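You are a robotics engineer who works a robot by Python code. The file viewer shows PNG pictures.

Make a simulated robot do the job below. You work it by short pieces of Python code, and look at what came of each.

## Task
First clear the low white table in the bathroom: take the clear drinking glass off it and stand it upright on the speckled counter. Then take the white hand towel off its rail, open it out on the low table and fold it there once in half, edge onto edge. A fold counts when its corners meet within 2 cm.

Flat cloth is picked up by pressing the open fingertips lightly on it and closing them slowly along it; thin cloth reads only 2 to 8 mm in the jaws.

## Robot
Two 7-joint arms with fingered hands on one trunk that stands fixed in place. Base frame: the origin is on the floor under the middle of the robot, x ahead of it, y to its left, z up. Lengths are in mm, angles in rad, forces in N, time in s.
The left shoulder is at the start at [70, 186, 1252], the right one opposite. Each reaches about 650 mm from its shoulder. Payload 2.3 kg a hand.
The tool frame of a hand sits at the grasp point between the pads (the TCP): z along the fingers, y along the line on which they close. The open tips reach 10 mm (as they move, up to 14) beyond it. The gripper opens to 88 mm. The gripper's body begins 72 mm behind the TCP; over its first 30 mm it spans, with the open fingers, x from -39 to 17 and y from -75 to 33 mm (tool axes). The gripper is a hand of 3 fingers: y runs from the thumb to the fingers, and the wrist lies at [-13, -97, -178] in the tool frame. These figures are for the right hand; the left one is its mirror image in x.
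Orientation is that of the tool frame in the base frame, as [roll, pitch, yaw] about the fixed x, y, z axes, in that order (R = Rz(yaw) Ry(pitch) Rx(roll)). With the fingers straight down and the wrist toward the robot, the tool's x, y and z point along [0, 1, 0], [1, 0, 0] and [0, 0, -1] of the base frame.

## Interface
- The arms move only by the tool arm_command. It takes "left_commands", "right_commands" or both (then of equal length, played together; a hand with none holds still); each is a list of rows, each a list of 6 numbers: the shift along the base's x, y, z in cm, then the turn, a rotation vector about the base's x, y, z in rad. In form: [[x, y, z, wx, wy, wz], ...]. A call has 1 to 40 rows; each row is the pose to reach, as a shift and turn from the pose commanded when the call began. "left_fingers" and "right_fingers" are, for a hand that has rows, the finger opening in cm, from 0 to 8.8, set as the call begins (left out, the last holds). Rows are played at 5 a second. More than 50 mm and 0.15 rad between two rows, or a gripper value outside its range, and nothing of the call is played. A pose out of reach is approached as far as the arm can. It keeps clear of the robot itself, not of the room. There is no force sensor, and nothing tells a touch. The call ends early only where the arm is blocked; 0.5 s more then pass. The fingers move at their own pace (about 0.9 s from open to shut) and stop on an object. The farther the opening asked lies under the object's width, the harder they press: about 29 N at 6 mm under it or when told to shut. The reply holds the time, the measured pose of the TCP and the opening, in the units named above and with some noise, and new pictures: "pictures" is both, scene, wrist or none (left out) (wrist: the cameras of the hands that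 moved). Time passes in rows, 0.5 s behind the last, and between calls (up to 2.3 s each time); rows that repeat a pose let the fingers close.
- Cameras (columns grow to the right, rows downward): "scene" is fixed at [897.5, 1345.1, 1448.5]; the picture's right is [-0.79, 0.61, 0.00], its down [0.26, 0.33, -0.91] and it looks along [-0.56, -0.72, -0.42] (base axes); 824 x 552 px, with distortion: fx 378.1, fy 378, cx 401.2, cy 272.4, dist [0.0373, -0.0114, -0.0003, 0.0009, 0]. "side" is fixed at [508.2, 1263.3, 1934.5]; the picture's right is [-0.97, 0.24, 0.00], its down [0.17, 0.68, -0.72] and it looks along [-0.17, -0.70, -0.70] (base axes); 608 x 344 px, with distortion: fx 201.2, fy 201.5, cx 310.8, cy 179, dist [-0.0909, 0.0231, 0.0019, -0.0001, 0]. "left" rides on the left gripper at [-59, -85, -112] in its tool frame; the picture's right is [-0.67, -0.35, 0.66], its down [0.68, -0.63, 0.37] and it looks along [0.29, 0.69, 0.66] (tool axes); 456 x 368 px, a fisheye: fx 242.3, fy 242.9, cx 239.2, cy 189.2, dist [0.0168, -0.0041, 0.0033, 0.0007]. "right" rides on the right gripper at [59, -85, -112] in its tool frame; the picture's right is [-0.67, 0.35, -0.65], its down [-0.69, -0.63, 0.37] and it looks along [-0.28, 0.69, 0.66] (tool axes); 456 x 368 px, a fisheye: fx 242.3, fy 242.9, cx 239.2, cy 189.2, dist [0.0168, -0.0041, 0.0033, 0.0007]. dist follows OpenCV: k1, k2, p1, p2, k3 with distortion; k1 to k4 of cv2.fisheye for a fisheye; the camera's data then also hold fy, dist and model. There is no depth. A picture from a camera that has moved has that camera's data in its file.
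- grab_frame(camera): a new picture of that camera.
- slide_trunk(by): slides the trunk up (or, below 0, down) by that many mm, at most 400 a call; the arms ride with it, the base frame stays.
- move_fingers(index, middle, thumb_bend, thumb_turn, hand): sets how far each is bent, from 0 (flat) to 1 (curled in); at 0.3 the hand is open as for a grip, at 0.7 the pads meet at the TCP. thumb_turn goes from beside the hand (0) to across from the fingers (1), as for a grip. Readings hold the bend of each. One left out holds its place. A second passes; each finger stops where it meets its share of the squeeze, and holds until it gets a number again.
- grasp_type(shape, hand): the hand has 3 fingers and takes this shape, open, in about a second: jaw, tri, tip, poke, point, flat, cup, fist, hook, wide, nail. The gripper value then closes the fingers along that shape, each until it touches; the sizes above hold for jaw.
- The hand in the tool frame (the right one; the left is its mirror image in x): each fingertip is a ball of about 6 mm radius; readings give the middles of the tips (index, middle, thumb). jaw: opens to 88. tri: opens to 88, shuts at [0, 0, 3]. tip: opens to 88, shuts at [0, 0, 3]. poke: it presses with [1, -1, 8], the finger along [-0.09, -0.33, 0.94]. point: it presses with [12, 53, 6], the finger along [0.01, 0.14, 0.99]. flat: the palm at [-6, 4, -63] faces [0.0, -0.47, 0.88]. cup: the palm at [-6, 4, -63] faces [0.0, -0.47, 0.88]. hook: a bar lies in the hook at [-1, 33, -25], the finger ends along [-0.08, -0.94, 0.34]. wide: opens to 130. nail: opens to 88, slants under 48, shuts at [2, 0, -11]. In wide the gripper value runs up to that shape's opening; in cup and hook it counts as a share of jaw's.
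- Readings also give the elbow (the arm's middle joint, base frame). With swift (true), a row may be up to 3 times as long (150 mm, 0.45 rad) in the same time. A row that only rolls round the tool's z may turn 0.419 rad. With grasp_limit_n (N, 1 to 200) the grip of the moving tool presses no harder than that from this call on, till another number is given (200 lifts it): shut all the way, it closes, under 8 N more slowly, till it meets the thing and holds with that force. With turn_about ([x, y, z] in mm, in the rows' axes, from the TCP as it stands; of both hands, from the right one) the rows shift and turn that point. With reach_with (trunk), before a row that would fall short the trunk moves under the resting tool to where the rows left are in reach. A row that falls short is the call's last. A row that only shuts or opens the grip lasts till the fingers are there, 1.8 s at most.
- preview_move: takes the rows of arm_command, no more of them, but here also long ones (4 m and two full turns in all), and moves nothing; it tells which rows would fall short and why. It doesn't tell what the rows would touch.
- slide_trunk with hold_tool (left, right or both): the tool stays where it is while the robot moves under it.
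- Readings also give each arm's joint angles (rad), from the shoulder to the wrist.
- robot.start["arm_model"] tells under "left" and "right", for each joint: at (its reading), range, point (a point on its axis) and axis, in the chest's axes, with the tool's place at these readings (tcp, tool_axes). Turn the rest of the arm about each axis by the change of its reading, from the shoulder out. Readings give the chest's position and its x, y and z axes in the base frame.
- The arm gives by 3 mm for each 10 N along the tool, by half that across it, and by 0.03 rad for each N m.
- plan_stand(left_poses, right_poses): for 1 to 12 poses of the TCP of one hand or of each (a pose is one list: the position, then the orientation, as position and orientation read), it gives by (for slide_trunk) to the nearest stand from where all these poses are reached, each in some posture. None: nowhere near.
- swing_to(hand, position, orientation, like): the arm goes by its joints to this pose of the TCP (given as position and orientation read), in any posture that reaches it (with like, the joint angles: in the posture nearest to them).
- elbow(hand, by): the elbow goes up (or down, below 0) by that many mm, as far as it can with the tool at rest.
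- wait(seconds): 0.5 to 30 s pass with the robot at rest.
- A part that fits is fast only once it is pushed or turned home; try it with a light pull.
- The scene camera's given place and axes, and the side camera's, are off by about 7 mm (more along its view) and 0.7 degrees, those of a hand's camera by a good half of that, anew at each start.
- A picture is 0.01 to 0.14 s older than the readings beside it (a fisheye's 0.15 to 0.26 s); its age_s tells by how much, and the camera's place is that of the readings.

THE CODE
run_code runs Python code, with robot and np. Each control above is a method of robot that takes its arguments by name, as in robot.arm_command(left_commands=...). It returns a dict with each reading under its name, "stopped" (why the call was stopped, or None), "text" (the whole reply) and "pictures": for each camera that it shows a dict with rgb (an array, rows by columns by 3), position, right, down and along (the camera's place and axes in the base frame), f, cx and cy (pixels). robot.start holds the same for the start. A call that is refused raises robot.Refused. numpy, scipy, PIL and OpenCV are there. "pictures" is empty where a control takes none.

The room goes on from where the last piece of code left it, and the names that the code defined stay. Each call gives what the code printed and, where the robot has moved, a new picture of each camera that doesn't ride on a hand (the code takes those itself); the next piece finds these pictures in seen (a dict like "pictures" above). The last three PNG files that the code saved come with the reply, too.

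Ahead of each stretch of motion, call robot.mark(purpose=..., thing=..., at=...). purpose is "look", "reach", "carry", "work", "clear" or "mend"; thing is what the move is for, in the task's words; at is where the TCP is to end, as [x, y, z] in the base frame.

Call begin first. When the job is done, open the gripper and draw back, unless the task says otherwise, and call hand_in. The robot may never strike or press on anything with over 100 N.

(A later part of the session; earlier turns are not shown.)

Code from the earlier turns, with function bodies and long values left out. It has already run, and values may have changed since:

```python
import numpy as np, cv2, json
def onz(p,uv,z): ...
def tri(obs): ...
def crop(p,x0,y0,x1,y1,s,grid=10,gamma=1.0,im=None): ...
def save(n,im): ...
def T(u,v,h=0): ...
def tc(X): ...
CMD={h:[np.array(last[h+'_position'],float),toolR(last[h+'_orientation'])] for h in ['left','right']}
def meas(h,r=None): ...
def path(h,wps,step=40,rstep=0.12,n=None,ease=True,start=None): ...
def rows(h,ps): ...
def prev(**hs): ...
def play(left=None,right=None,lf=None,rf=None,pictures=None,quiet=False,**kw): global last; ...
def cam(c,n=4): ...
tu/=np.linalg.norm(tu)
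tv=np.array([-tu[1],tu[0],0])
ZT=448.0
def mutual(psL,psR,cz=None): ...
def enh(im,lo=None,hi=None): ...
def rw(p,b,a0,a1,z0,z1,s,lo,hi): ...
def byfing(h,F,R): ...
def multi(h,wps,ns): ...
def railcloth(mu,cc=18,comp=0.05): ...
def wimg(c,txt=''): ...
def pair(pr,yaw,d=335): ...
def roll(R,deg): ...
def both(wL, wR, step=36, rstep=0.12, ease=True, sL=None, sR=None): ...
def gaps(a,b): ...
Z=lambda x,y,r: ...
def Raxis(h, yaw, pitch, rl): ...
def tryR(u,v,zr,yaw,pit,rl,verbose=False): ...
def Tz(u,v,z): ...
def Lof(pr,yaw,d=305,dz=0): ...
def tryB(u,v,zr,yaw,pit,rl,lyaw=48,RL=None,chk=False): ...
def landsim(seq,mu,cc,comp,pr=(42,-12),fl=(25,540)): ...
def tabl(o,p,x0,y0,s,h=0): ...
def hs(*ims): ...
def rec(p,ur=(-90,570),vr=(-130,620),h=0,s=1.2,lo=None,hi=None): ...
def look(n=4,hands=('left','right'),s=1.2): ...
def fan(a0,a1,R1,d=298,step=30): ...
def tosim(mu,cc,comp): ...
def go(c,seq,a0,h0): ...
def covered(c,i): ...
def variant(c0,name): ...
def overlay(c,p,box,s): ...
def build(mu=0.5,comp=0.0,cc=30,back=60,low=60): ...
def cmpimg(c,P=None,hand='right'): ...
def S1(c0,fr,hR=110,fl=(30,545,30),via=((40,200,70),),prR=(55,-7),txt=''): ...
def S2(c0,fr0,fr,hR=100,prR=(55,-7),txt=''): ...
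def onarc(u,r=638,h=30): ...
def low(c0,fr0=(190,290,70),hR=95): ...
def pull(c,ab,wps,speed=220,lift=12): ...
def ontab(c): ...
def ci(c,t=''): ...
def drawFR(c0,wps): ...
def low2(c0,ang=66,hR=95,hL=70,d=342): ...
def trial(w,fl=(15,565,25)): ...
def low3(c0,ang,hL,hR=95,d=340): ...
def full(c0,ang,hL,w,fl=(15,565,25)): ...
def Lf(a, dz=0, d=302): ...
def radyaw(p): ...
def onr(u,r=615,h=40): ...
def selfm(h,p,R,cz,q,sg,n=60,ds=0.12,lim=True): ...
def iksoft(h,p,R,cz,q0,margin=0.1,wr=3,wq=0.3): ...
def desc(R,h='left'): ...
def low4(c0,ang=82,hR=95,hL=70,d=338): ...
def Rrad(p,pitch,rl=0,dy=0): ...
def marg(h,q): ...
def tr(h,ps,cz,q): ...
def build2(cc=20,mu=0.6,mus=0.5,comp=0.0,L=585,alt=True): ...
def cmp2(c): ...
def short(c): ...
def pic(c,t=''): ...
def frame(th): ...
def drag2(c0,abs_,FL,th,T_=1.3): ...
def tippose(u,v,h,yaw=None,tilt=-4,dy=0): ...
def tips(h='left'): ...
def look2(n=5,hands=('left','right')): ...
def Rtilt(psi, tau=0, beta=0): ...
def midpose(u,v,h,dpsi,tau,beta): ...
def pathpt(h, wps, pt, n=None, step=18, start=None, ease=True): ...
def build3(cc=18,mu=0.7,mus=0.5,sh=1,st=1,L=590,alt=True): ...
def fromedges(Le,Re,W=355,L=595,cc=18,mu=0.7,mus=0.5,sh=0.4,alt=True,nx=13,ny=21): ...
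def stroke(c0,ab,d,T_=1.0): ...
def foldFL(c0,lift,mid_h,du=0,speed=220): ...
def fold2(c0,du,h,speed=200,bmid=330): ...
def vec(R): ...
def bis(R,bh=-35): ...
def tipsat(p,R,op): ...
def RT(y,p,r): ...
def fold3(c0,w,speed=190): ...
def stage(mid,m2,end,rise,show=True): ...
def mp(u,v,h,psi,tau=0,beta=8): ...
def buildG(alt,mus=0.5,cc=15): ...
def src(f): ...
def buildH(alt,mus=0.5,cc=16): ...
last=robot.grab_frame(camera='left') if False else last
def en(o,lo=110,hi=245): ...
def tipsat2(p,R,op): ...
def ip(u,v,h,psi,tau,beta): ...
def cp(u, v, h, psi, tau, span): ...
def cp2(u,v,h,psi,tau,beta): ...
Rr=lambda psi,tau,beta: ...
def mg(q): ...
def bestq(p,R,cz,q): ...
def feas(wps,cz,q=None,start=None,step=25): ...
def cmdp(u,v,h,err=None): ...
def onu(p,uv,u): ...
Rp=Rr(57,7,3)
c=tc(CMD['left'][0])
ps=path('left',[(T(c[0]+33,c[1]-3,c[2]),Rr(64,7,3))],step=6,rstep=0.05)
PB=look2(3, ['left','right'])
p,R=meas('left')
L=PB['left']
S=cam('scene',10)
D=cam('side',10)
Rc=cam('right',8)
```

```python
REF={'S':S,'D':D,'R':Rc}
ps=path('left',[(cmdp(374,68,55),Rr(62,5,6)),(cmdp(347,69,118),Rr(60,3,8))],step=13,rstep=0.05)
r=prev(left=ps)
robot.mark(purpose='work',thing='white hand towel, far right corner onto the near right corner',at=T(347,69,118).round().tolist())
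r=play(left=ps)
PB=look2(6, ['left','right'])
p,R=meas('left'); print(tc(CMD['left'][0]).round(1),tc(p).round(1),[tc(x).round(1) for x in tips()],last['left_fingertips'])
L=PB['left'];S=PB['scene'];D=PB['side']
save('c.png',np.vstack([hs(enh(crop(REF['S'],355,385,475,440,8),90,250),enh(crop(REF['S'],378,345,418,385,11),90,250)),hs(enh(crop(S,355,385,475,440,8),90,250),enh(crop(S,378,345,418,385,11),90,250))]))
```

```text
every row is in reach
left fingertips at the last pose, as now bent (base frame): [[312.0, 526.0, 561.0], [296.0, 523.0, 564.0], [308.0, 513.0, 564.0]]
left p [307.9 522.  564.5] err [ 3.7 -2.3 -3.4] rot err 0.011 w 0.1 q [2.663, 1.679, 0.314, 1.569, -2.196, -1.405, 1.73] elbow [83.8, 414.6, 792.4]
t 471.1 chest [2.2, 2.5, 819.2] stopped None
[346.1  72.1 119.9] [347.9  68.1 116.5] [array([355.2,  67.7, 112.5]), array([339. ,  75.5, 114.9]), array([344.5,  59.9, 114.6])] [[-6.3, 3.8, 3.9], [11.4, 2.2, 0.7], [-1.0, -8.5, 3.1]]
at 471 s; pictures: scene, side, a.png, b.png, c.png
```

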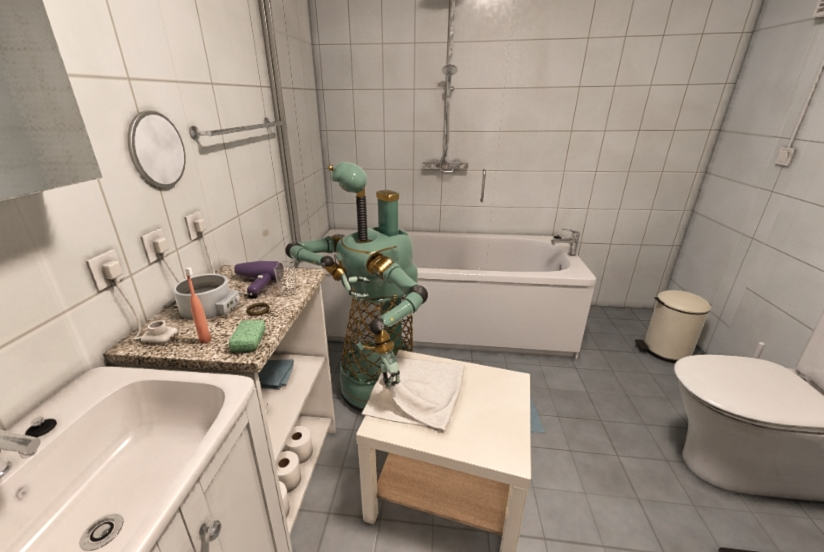

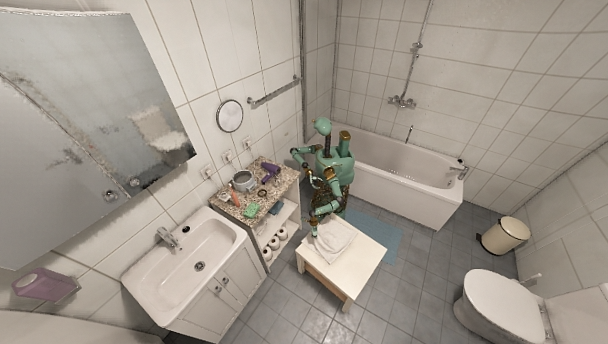

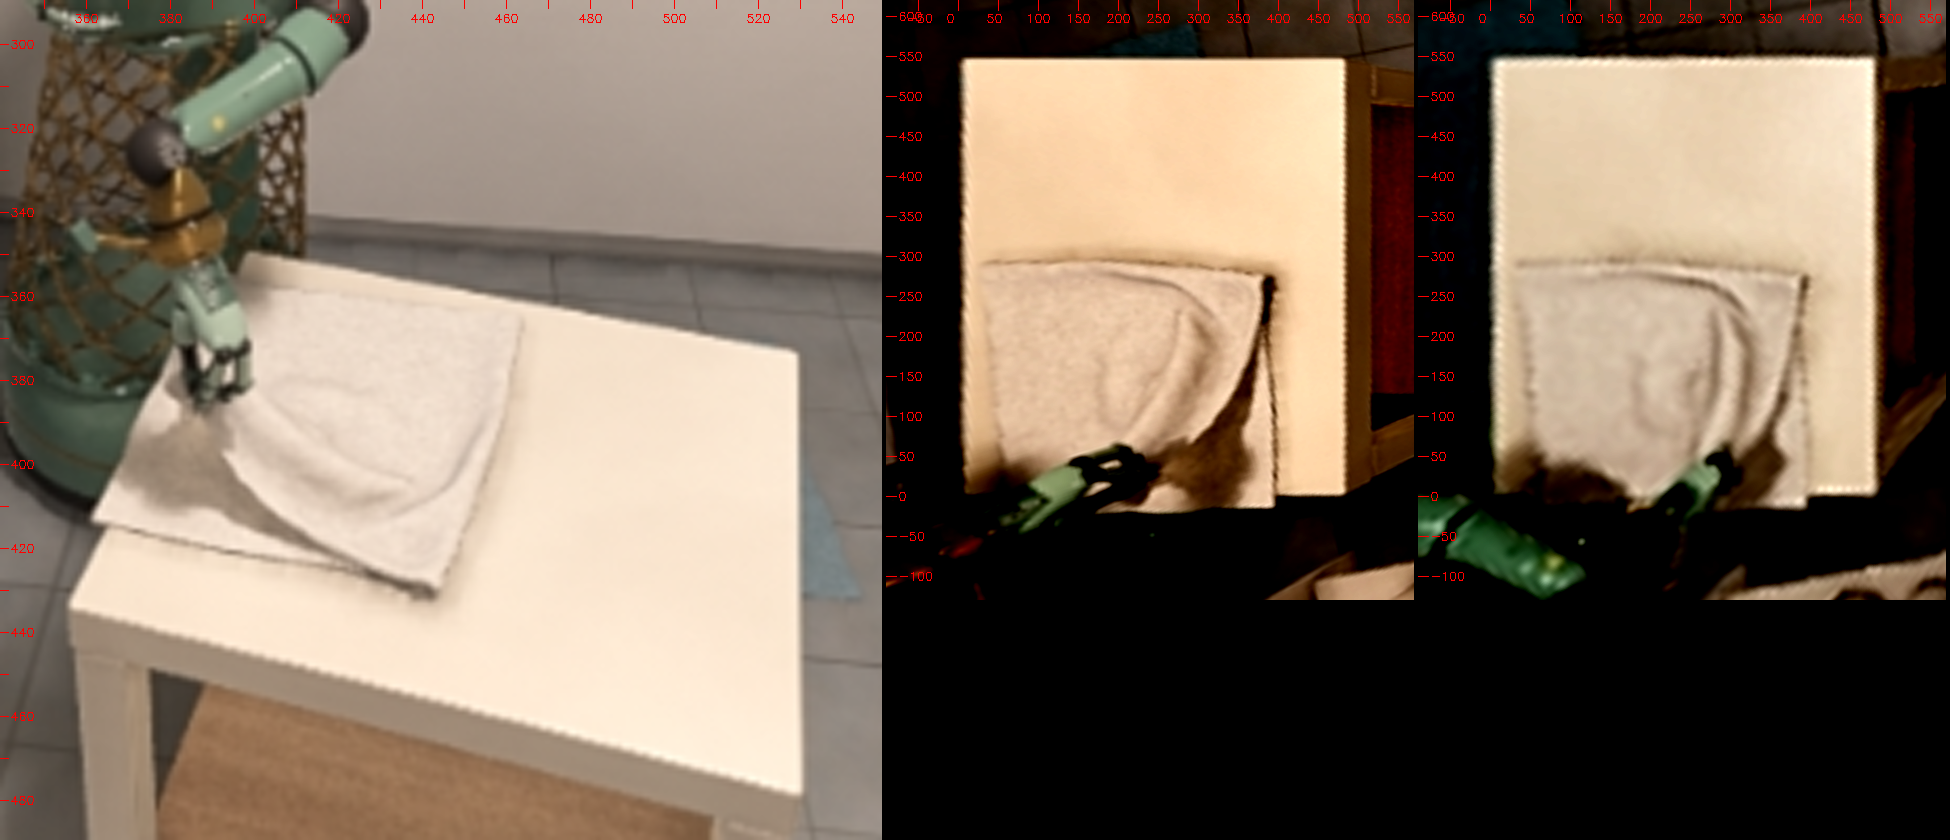

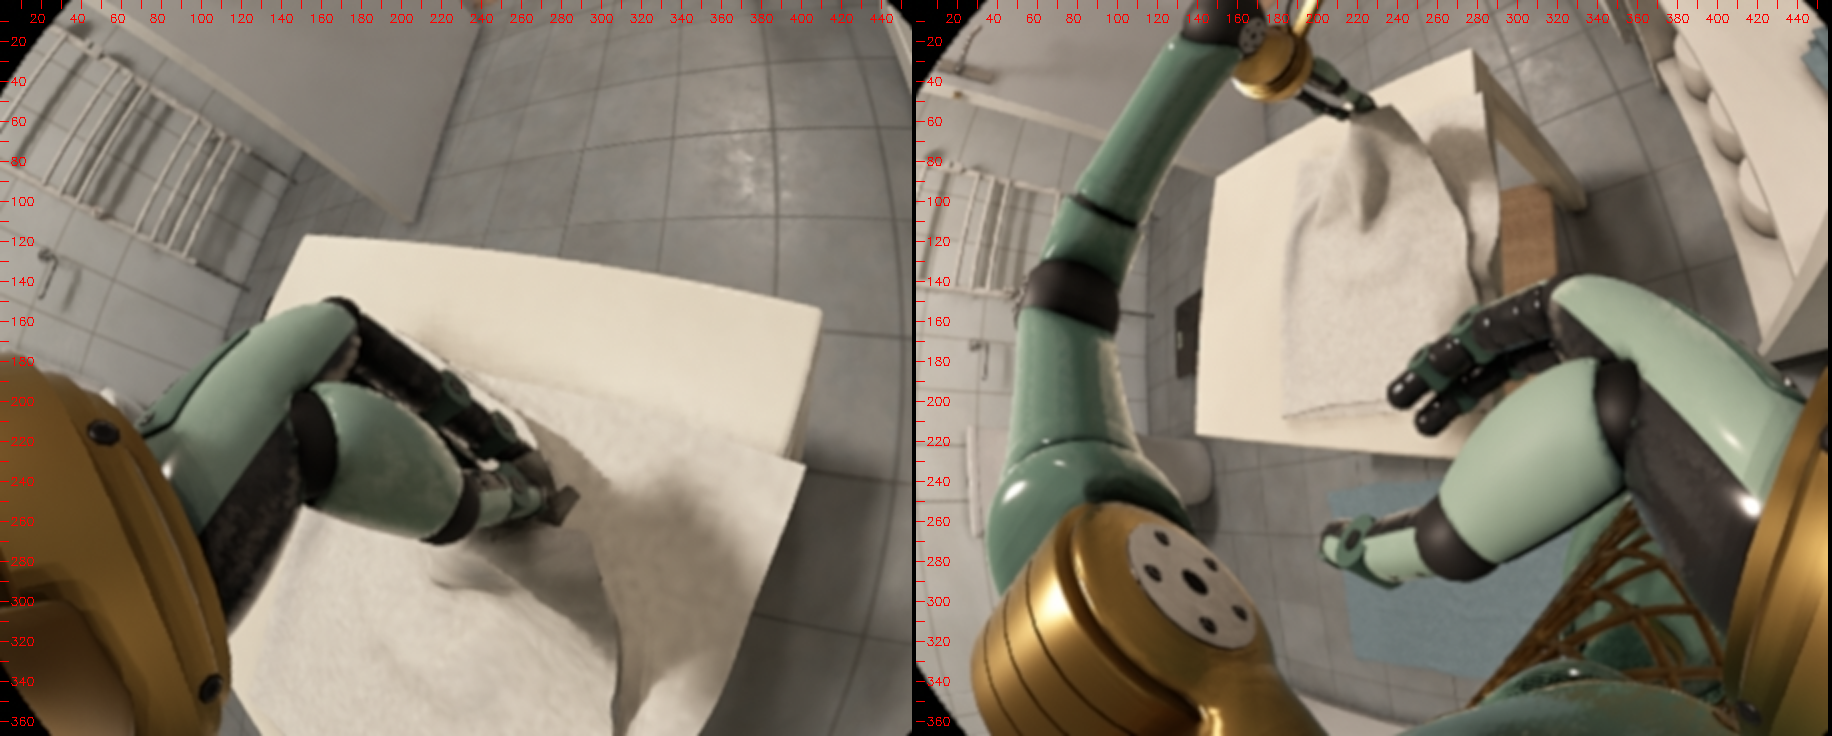

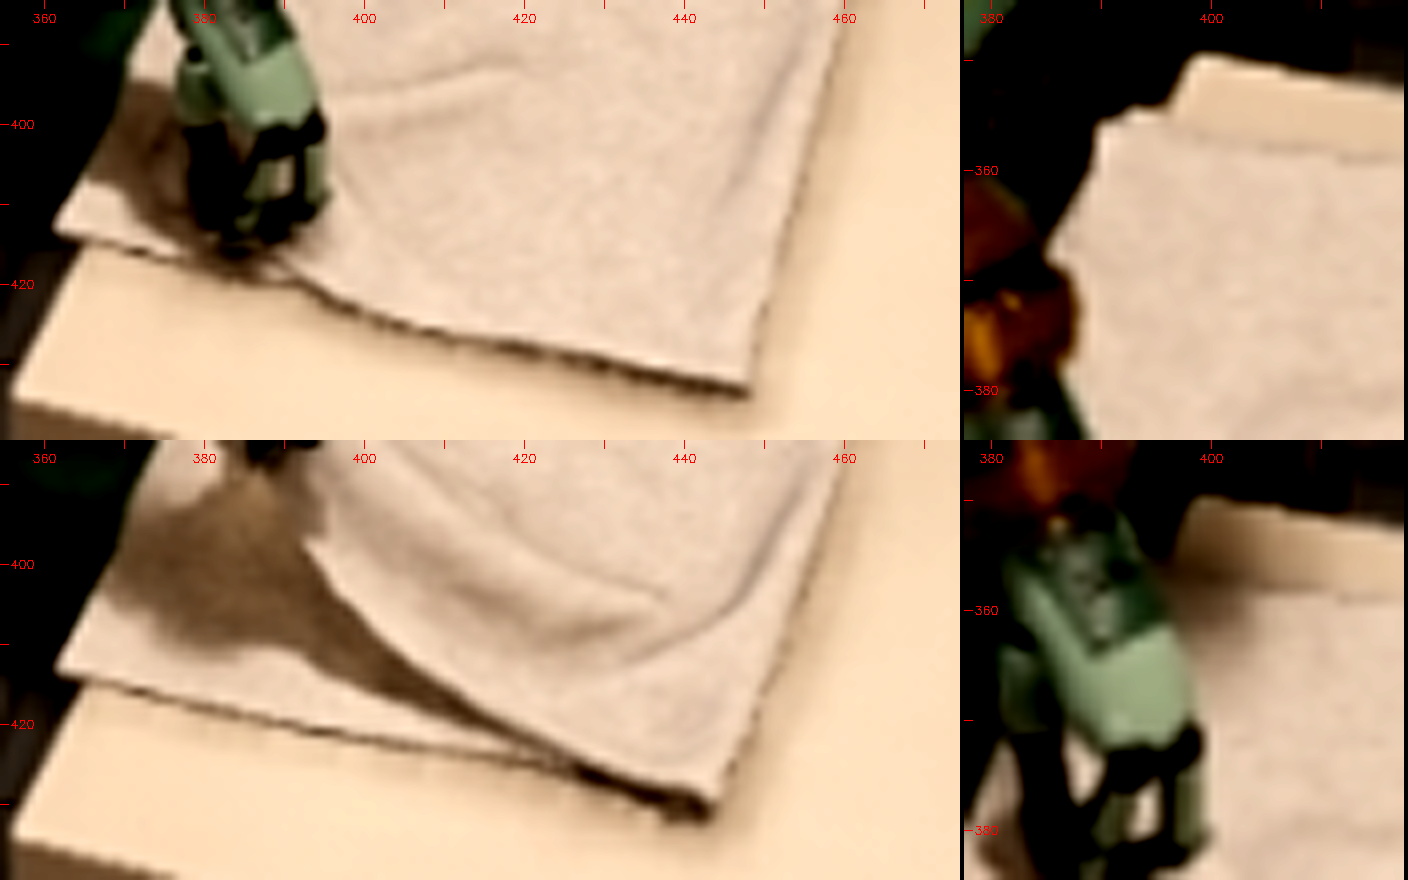

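```python
for nm,uv,h in [('NR',(403.5,232.5),4),('tbl corner',(412,153.5),0),('tbl edge',(395,230),0),('low near',(351,367),4)]:
    print(nm,h,tc(onz(L,uv,ZT+h)).round(1))
X,e=tri([(L,(290,247)),(PB['right'],(237.5,52))]);print('tip',tc(X).round(1),e)
for psi,tau,beta in [(60,0,20),(60,-10,25),(60,-10,35),(60,-20,35),(60,-20,45),(60,-30,45),(70,-20,40),(50,-20,30)]:
    R=Rr(psi,tau,beta); Rt=np.array([tu,tv,[0,0,1]])@R
    ps=path('left',[(cmdp(386,44,62),R)],step=12,rstep=0.06)
    print((psi,tau,beta),'z',Rt[:,2].round(2),'x',Rt[:,0].round(2),feas([(cmdp(386,44,62),R)],818))
    r=robot.preview_move(left_commands=rows('left',ps)); print('   ',r['text'].split('\n')[0][:200])
```

```text
NR 4 [398.2 -13.1   4. ]
tbl corner 0 [479.9  -0.2   0. ]
tbl edge 0 [398.4  -4.1   0. ]
low near 4 [261.1 -23.2   4. ]
tip [351.6  49.8  94.2] [array([5.6, 0.4]), array([-1.7,  0.7])]
(60, 0, 20) z [-0.2 -0.3 -0.9] x [-0.9  0.5 -0. ] ([1.68, 1.08, 0.53, 0.79, -1.11, -0.89, 1.29], np.float64(0.1), 0.0, 216)
    every row is in reach
(60, -10, 25) z [-0.4 -0.3 -0.9] x [-0.8  0.6  0.2] ([1.25, 0.82, 0.49, 0.06, -0.49, -1.25, 0.79], np.float64(15.8), 0.037, 178)
    left hand would fall short: row 7, 8 (row 7: the arm is stretched; short by 4.0 mm and 0.017 rad; the last pose is in reach with the trunk moved by -100.0 mm; with reach_with the robot looks for a pla
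(60, -10, 35) z [-0.4 -0.4 -0.8] x [-0.8  0.6  0.1] ([1.23, 0.87, 0.36, 0.06, -0.18, -1.33, 0.64], np.float64(37.2), 0.079, 190)
    left hand would fall short: row 8, 9, 10, 11 (row 8: the arm is stretched; short by 4.0 mm and 0.035 rad; no clear posture reaches the last pose from here; it does with the tool turned by [0.524, -0.0
(60, -20, 35) z [-0.6 -0.3 -0.8] x [-0.7  0.6  0.3] ([1.26, 0.82, 0.36, 0.09, -0.29, -1.38, 0.59], np.float64(52.6), 0.119, 182)
    left hand would fall short: row 8, 9, 10, 11, 12 (row 8: the arm is stretched; short by 4.0 mm and 0.035 rad; no clear posture reaches the last pose from here; it does with the tool turned by [0.384, 
(60, -20, 45) z [-0.6 -0.4 -0.7] x [-0.7  0.7  0.2] ([1.53, 0.93, 0.2, 0.5, -0.23, -1.25, 0.5], np.float64(76.4), 0.16, 201)
    left hand would fall short: row 9, 10, 11, 12, 13, 14, 15 (row 9: the arm is stretched; short by 4.0 mm and 0.035 rad; no clear posture reaches the last pose from here; with reach_with the robot looks
(60, -30, 45) z [-0.7 -0.3 -0.6] x [-0.6  0.7  0.3] ([1.51, 0.86, 0.17, 0.46, -0.27, -1.33, 0.42], np.float64(89.1), 0.189, 187)
    left hand would fall short: row 9, 10, 11, 12, 13, 14, 15, 16 (row 9: the arm is stretched; short by 5.0 mm and 0.052 rad; no clear posture reaches the last pose from here; with reach_with the robot l
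(70, -20, 40) z [-0.5 -0.5 -0.7] x [-0.8  0.5  0.3] ([1.23, 0.86, 0.31, 0.07, -0.12, -1.46, 0.65], np.float64(65.4), 0.136, 191)
    left hand would fall short: row 8, 9, 10, 11, 12, 13 (row 8: the arm is stretched; short by 3.0 mm and 0.035 rad; no clear posture reaches the last pose from here; with reach_with the robot looks for 
(50, -20, 30) z [-0.6 -0.1 -0.8] x [-0.6  0.7  0.3] ([1.52, 0.86, 0.27, 0.46, -0.53, -1.13, 0.62], np.float64(39.4), 0.09, 183)
    left hand would fall short: row 9, 10, 11, 12 (row 9: the arm is stretched; short by 5.0 mm and 0.052 rad; no clear posture reaches the last pose from here; it does with the tool turned by [0.489, -0.
at 471 s; pictures: scene, side
```

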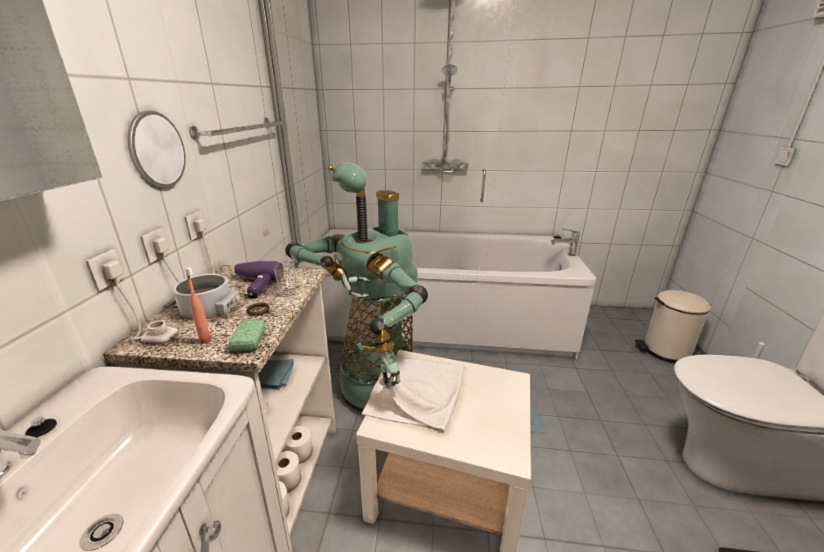

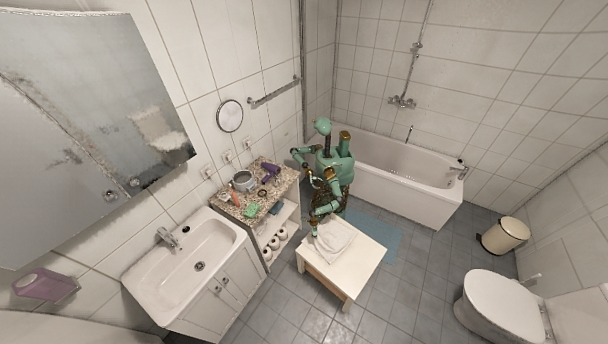

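```python
for psi,tau,beta in [(60,15,25),(60,20,30),(60,25,35),(60,30,40),(56,20,35),(52,25,40),(56,25,45)]:
    R=Rr(psi,tau,beta); Rt=np.array([tu,tv,[0,0,1]])@R
    ps=path('left',[(cmdp(386,44,60),R)],step=12,rstep=0.06)
    print((psi,tau,beta),'z',Rt[:,2].round(2),'x',Rt[:,0].round(2),'y',Rt[:,1].round(2),feas([(cmdp(386,44,60),R)],818))
    r=robot.preview_move(left_commands=rows('left',ps)); print('   ',r['text'].split('\n')[0][:120])
```

```text
(60, 15, 25) z [ 0.  -0.5 -0.9] x [-0.9  0.4 -0.2] y [ 0.5  0.8 -0.4] ([1.86, 1.28, 0.44, 1.03, -1.15, -0.65, 1.42], np.float64(0.1), 0.001, 244)
    every row is in reach
(60, 20, 30) z [ 0.1 -0.6 -0.8] x [-0.9  0.3 -0.3] y [ 0.4  0.8 -0.5] ([1.82, 1.32, 0.47, 0.99, -0.96, -0.62, 1.27], np.float64(0.1), 0.0, 243)
    every row is in reach
(60, 25, 35) z [ 0.1 -0.7 -0.7] x [-0.9  0.2 -0.3] y [ 0.4  0.7 -0.6] ([2.94, 1.72, -0.2, 1.04, -1.46, -0.81, 1.44], np.float64(31.2), 0.101, 240)
    every row is in reach
(60, 30, 40) z [ 0.1 -0.7 -0.7] x [-0.9  0.1 -0.4] y [ 0.4  0.7 -0.6] ([2.94, 1.75, -0.18, 0.99, -1.32, -0.78, 1.35], np.float64(21.2), 0.074, 237)
    every row is in reach
(56, 20, 35) z [-0.  -0.6 -0.8] x [-0.9  0.4 -0.3] y [ 0.5  0.7 -0.6] ([1.57, 1.26, 0.64, 0.75, -0.59, -0.76, 0.91], np.float64(0.1), 0.001, 243)
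    every row is in reach
(52, 25, 40) z [-0.  -0.7 -0.7] x [-0.9  0.3 -0.3] y [ 0.5  0.6 -0.6] ([2.94, 1.73, -0.15, 0.9, -1.32, -0.88, 1.17], np.float64(49.9), 0.186, 240)
    every row is in reach
(56, 25, 45) z [-0.  -0.8 -0.6] x [-0.9  0.3 -0.3] y [ 0.4  0.6 -0.7] ([1.1, 1.1, 0.84, 0.21, -0.06, -1.1, 0.66], np.float64(1.8), 0.009, 237)
    every row is in reach
at 471 s; pictures: scene, side
```

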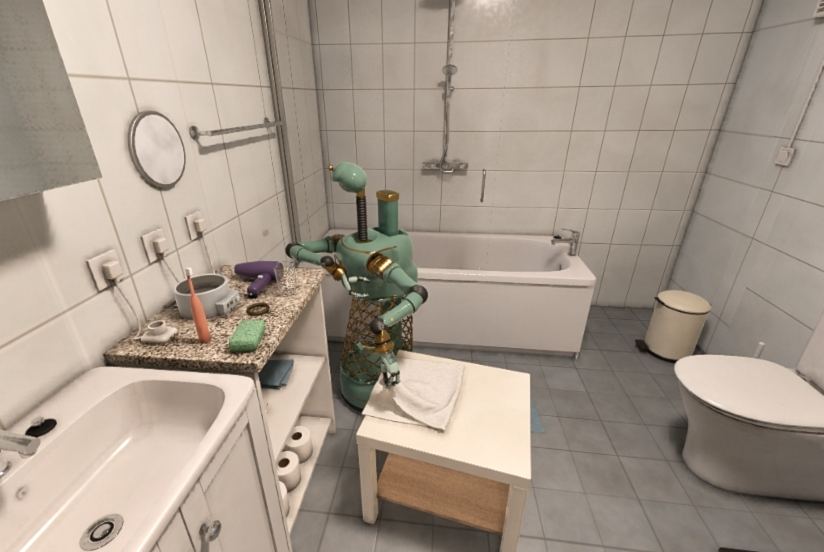

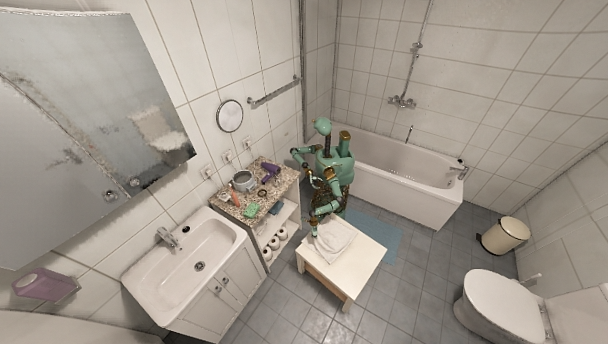

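```python
Rel=Rr(57,21,31)
ps=path('left',[(cmdp(368,54,90),Rr(58,12,19)),(cmdp(386,46,58),Rel)],step=11,rstep=0.07)
r=prev(left=ps)
robot.mark(purpose='work',thing='white hand towel, far right corner onto the near right corner',at=T(386,46,58).round().tolist())
r=play(left=ps)
PB=look2(6, ['left','right'])
p,R=meas('left'); print(tc(CMD['left'][0]).round(1),tc(p).round(1),[tc(x).round(1) for x in tips()],last['left_fingertips'])
L=PB['left'];S=PB['scene'];D=PB['side']
save('c.png',hs(enh(crop(S,355,385,475,440,9),90,250),enh(crop(PB['right'],225,35,305,160,6),40,240)))
```

```text
every row is in reach
left fingertips at the last pose, as now bent (base frame): [[359.0, 528.0, 502.0], [342.0, 524.0, 500.0], [354.0, 516.0, 508.0]]
left p [352.  525.6 505.3] err [ 2.7 -2.  -2.6] rot err 0.010 w 0.1 q [1.826, 1.34, 0.475, 1.002, -0.911, -0.597, 1.189] elbow [137.4, 405.8, 813.9]
t 474.0 chest [3.4, 3.0, 817.3] stopped None
[385.1  49.1  59.9] [386.2  46.   57.3] [array([392.9,  44. ,  54.5]), array([376.8,  49.7,  52.5]), array([383.2,  37.6,  59.5])] [[-5.7, 3.2, 3.7], [11.1, 0.7, 1.2], [-1.0, -8.5, 3.1]]
at 474 s; pictures: scene, side, a.png, b.png, c.png
```

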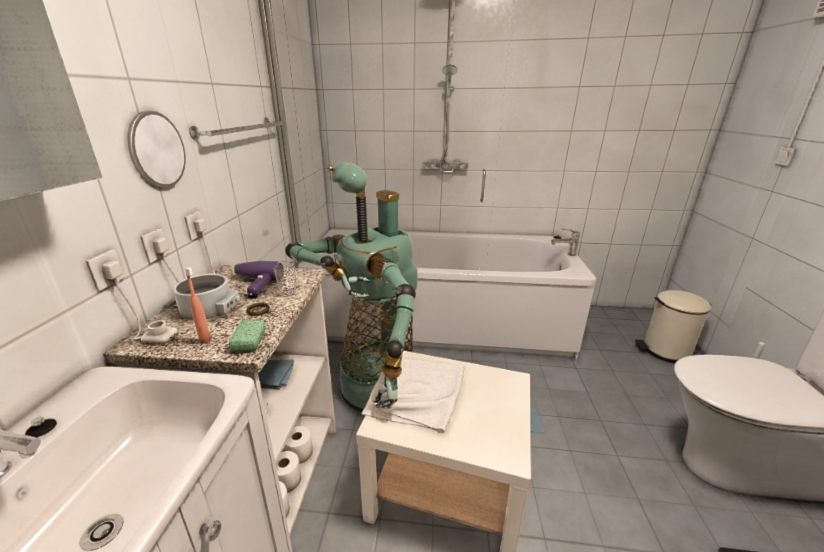

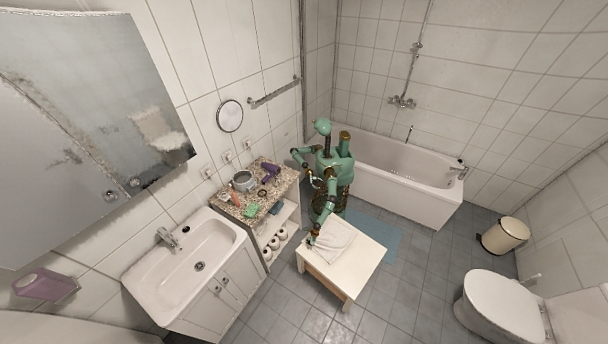

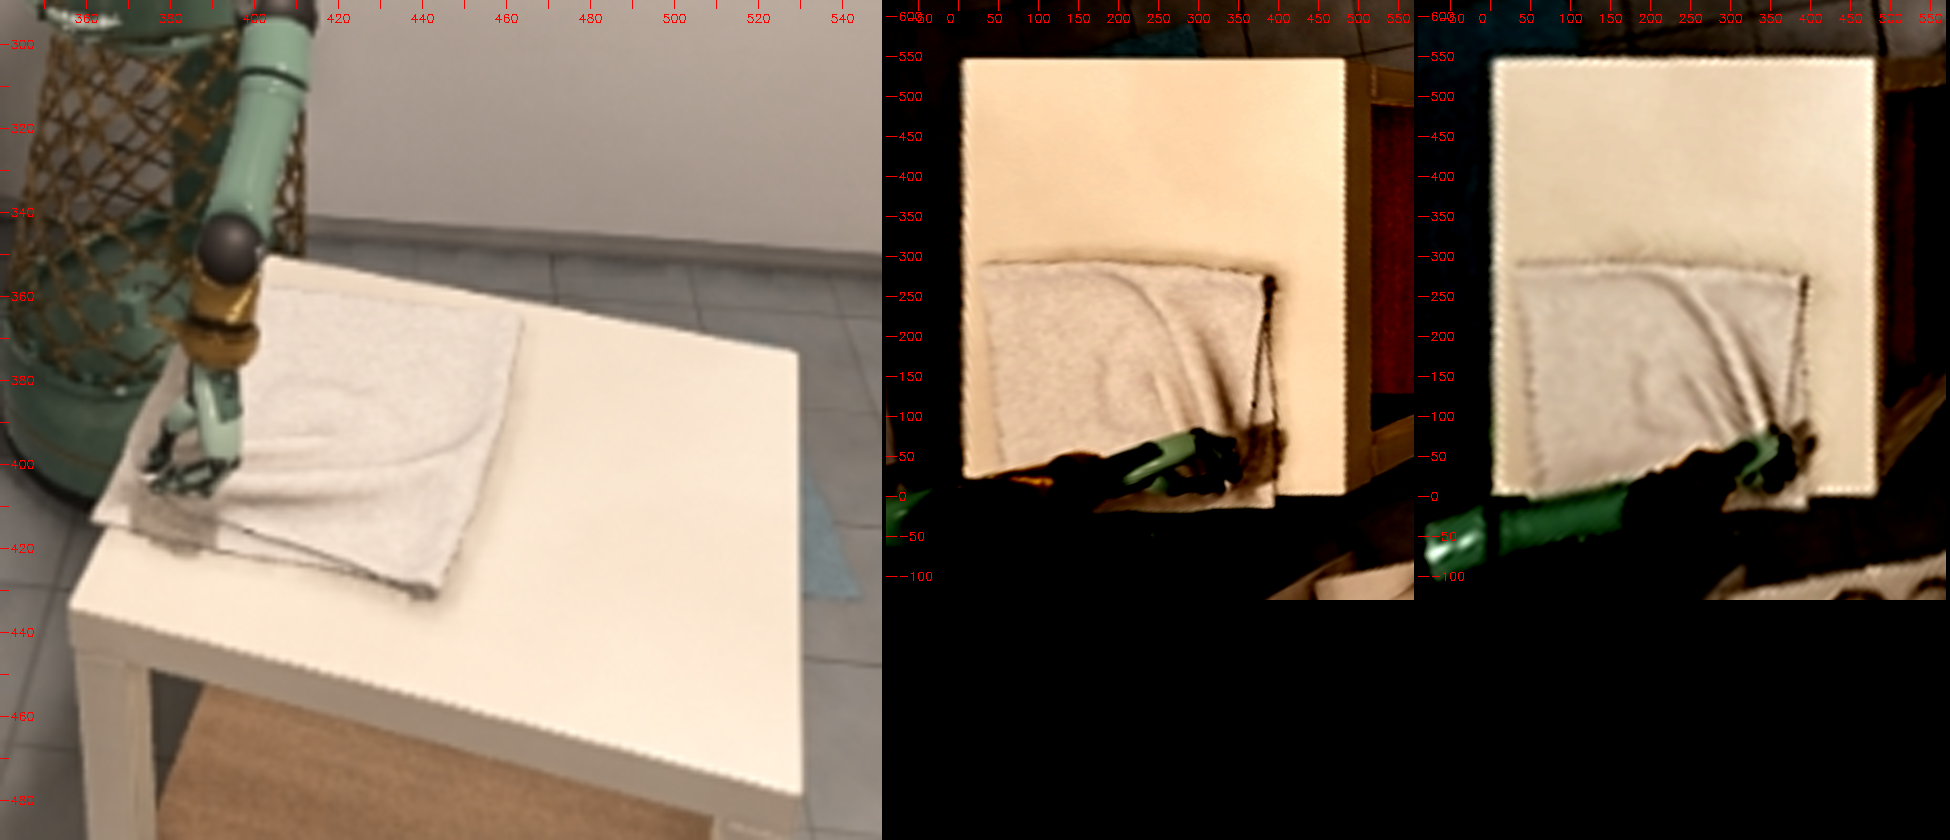

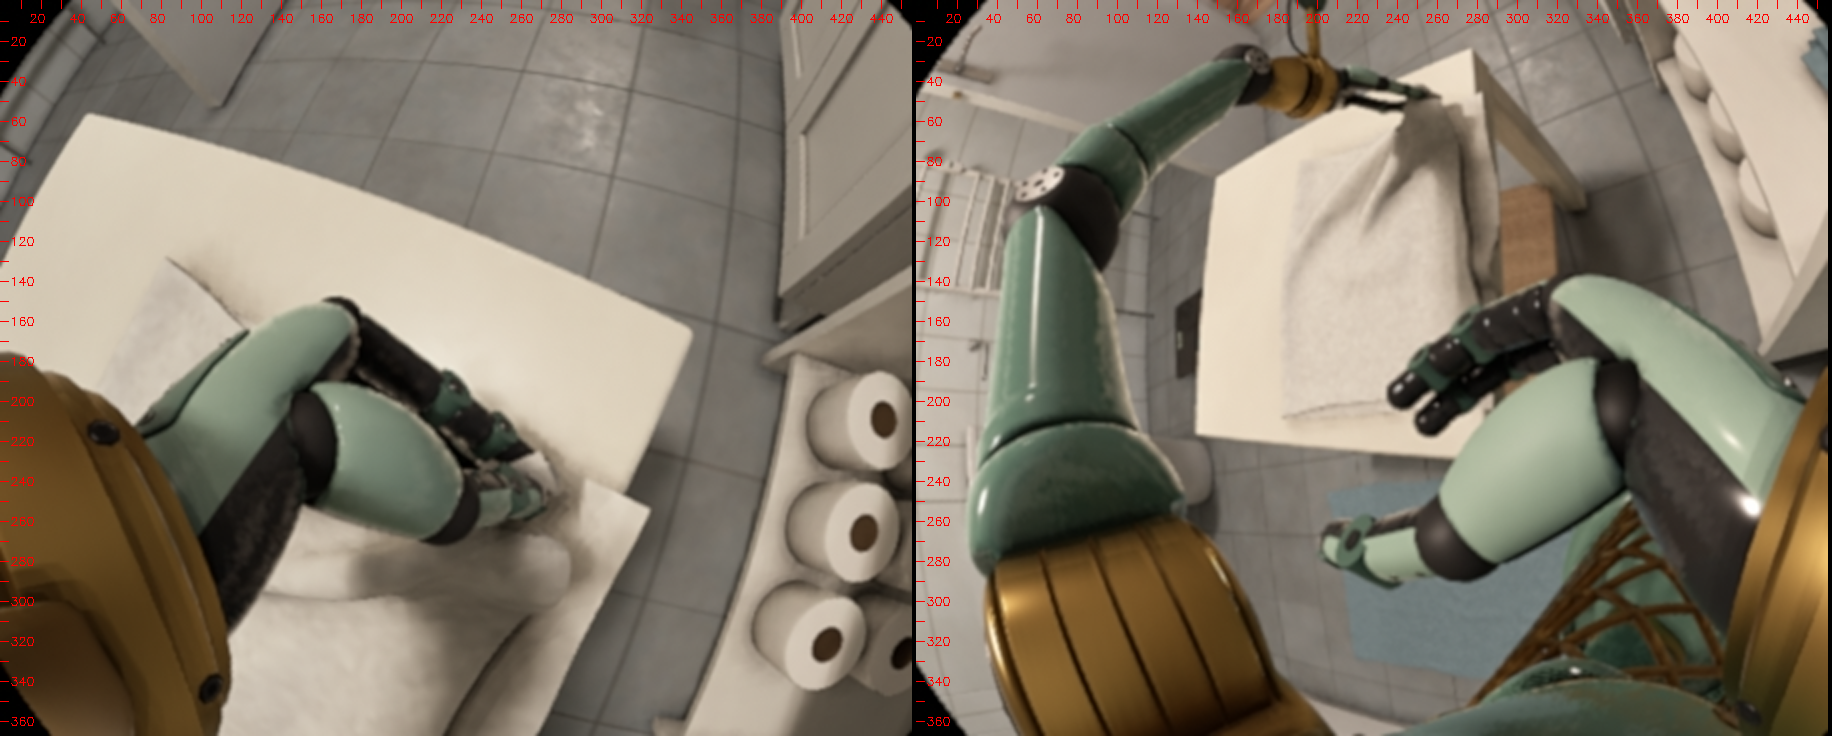

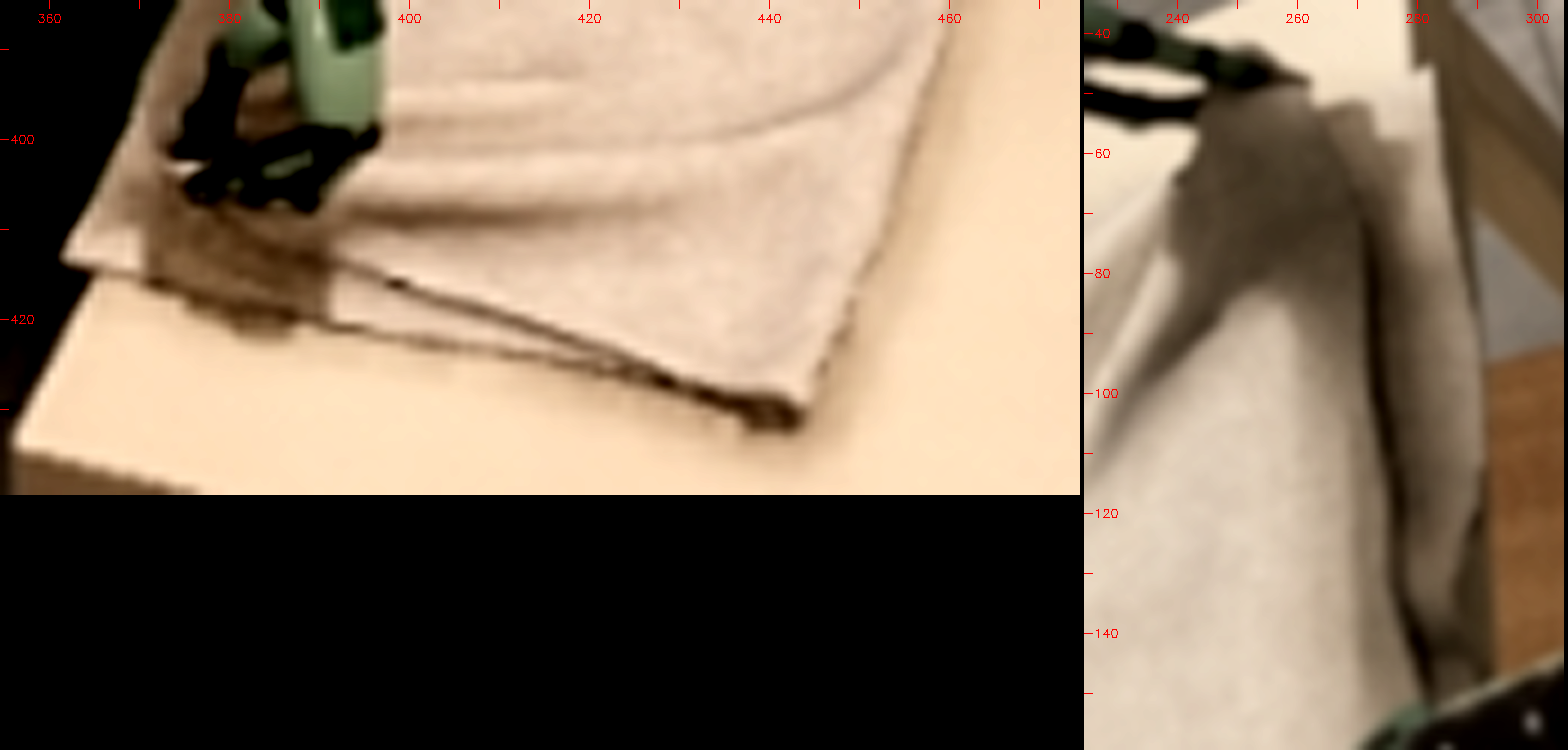

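```python
Rel2=Rr(57,22,33)
ps=path('left',[(cmdp(393,41.5,49),Rel2)],step=5,rstep=0.05)
r=prev(left=ps)
robot.mark(purpose='work',thing='white hand towel, far right corner onto the near right corner',at=T(393,41.5,49).round().tolist())
r=play(left=ps)
PB=look2(4, ['left','right'])
p,R=meas('left'); print(tc(CMD['left'][0]).round(1),tc(p).round(1),[tc(x).round(1) for x in tips()],last['left_fingertips'])
L=PB['left'];S=PB['scene'];D=PB['side']
save('c.png',hs(enh(crop(S,355,385,475,440,7),90,250),enh(crop(L,215,205,335,368,4.5),60,230),enh(crop(PB['right'],225,35,305,160,6),40,240)))
for nm,uv,h in [('low near',(268,367),4),('top near',(220,367),9)]:
    print(nm,h,tc(onz(L,uv,ZT+h)).round(1))
```

```text
every row is in reach
left fingertips at the last pose, as now bent (base frame): [[367.0, 527.0, 494.0], [350.0, 523.0, 492.0], [362.0, 517.0, 499.0]]
left p [359.5 526.2 497. ] err [ 1.9 -1.7 -1.9] rot err 0.003 w 0.1 q [1.609, 1.272, 0.604, 0.857, -0.679, -0.621, 1.03] elbow [149.2, 401.2, 801.0]
t 475.3 chest [3.5, 3.0, 817.3] stopped None
[392.1  44.6  50.9] [392.7  42.2  49. ] [array([399.4,  40.2,  46.2]), array([383.2,  45.6,  44.2]), array([389.8,  33.9,  51.5])] [[-5.7, 3.2, 3.7], [11.1, 0.7, 1.2], [-1.0, -8.5, 3.1]]
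low near 4 [289.4 -25.7   4. ]
top near 9 [270.6  11.9   9. ]
at 479 s; pictures: scene, side, a.png, b.png, c.png
```

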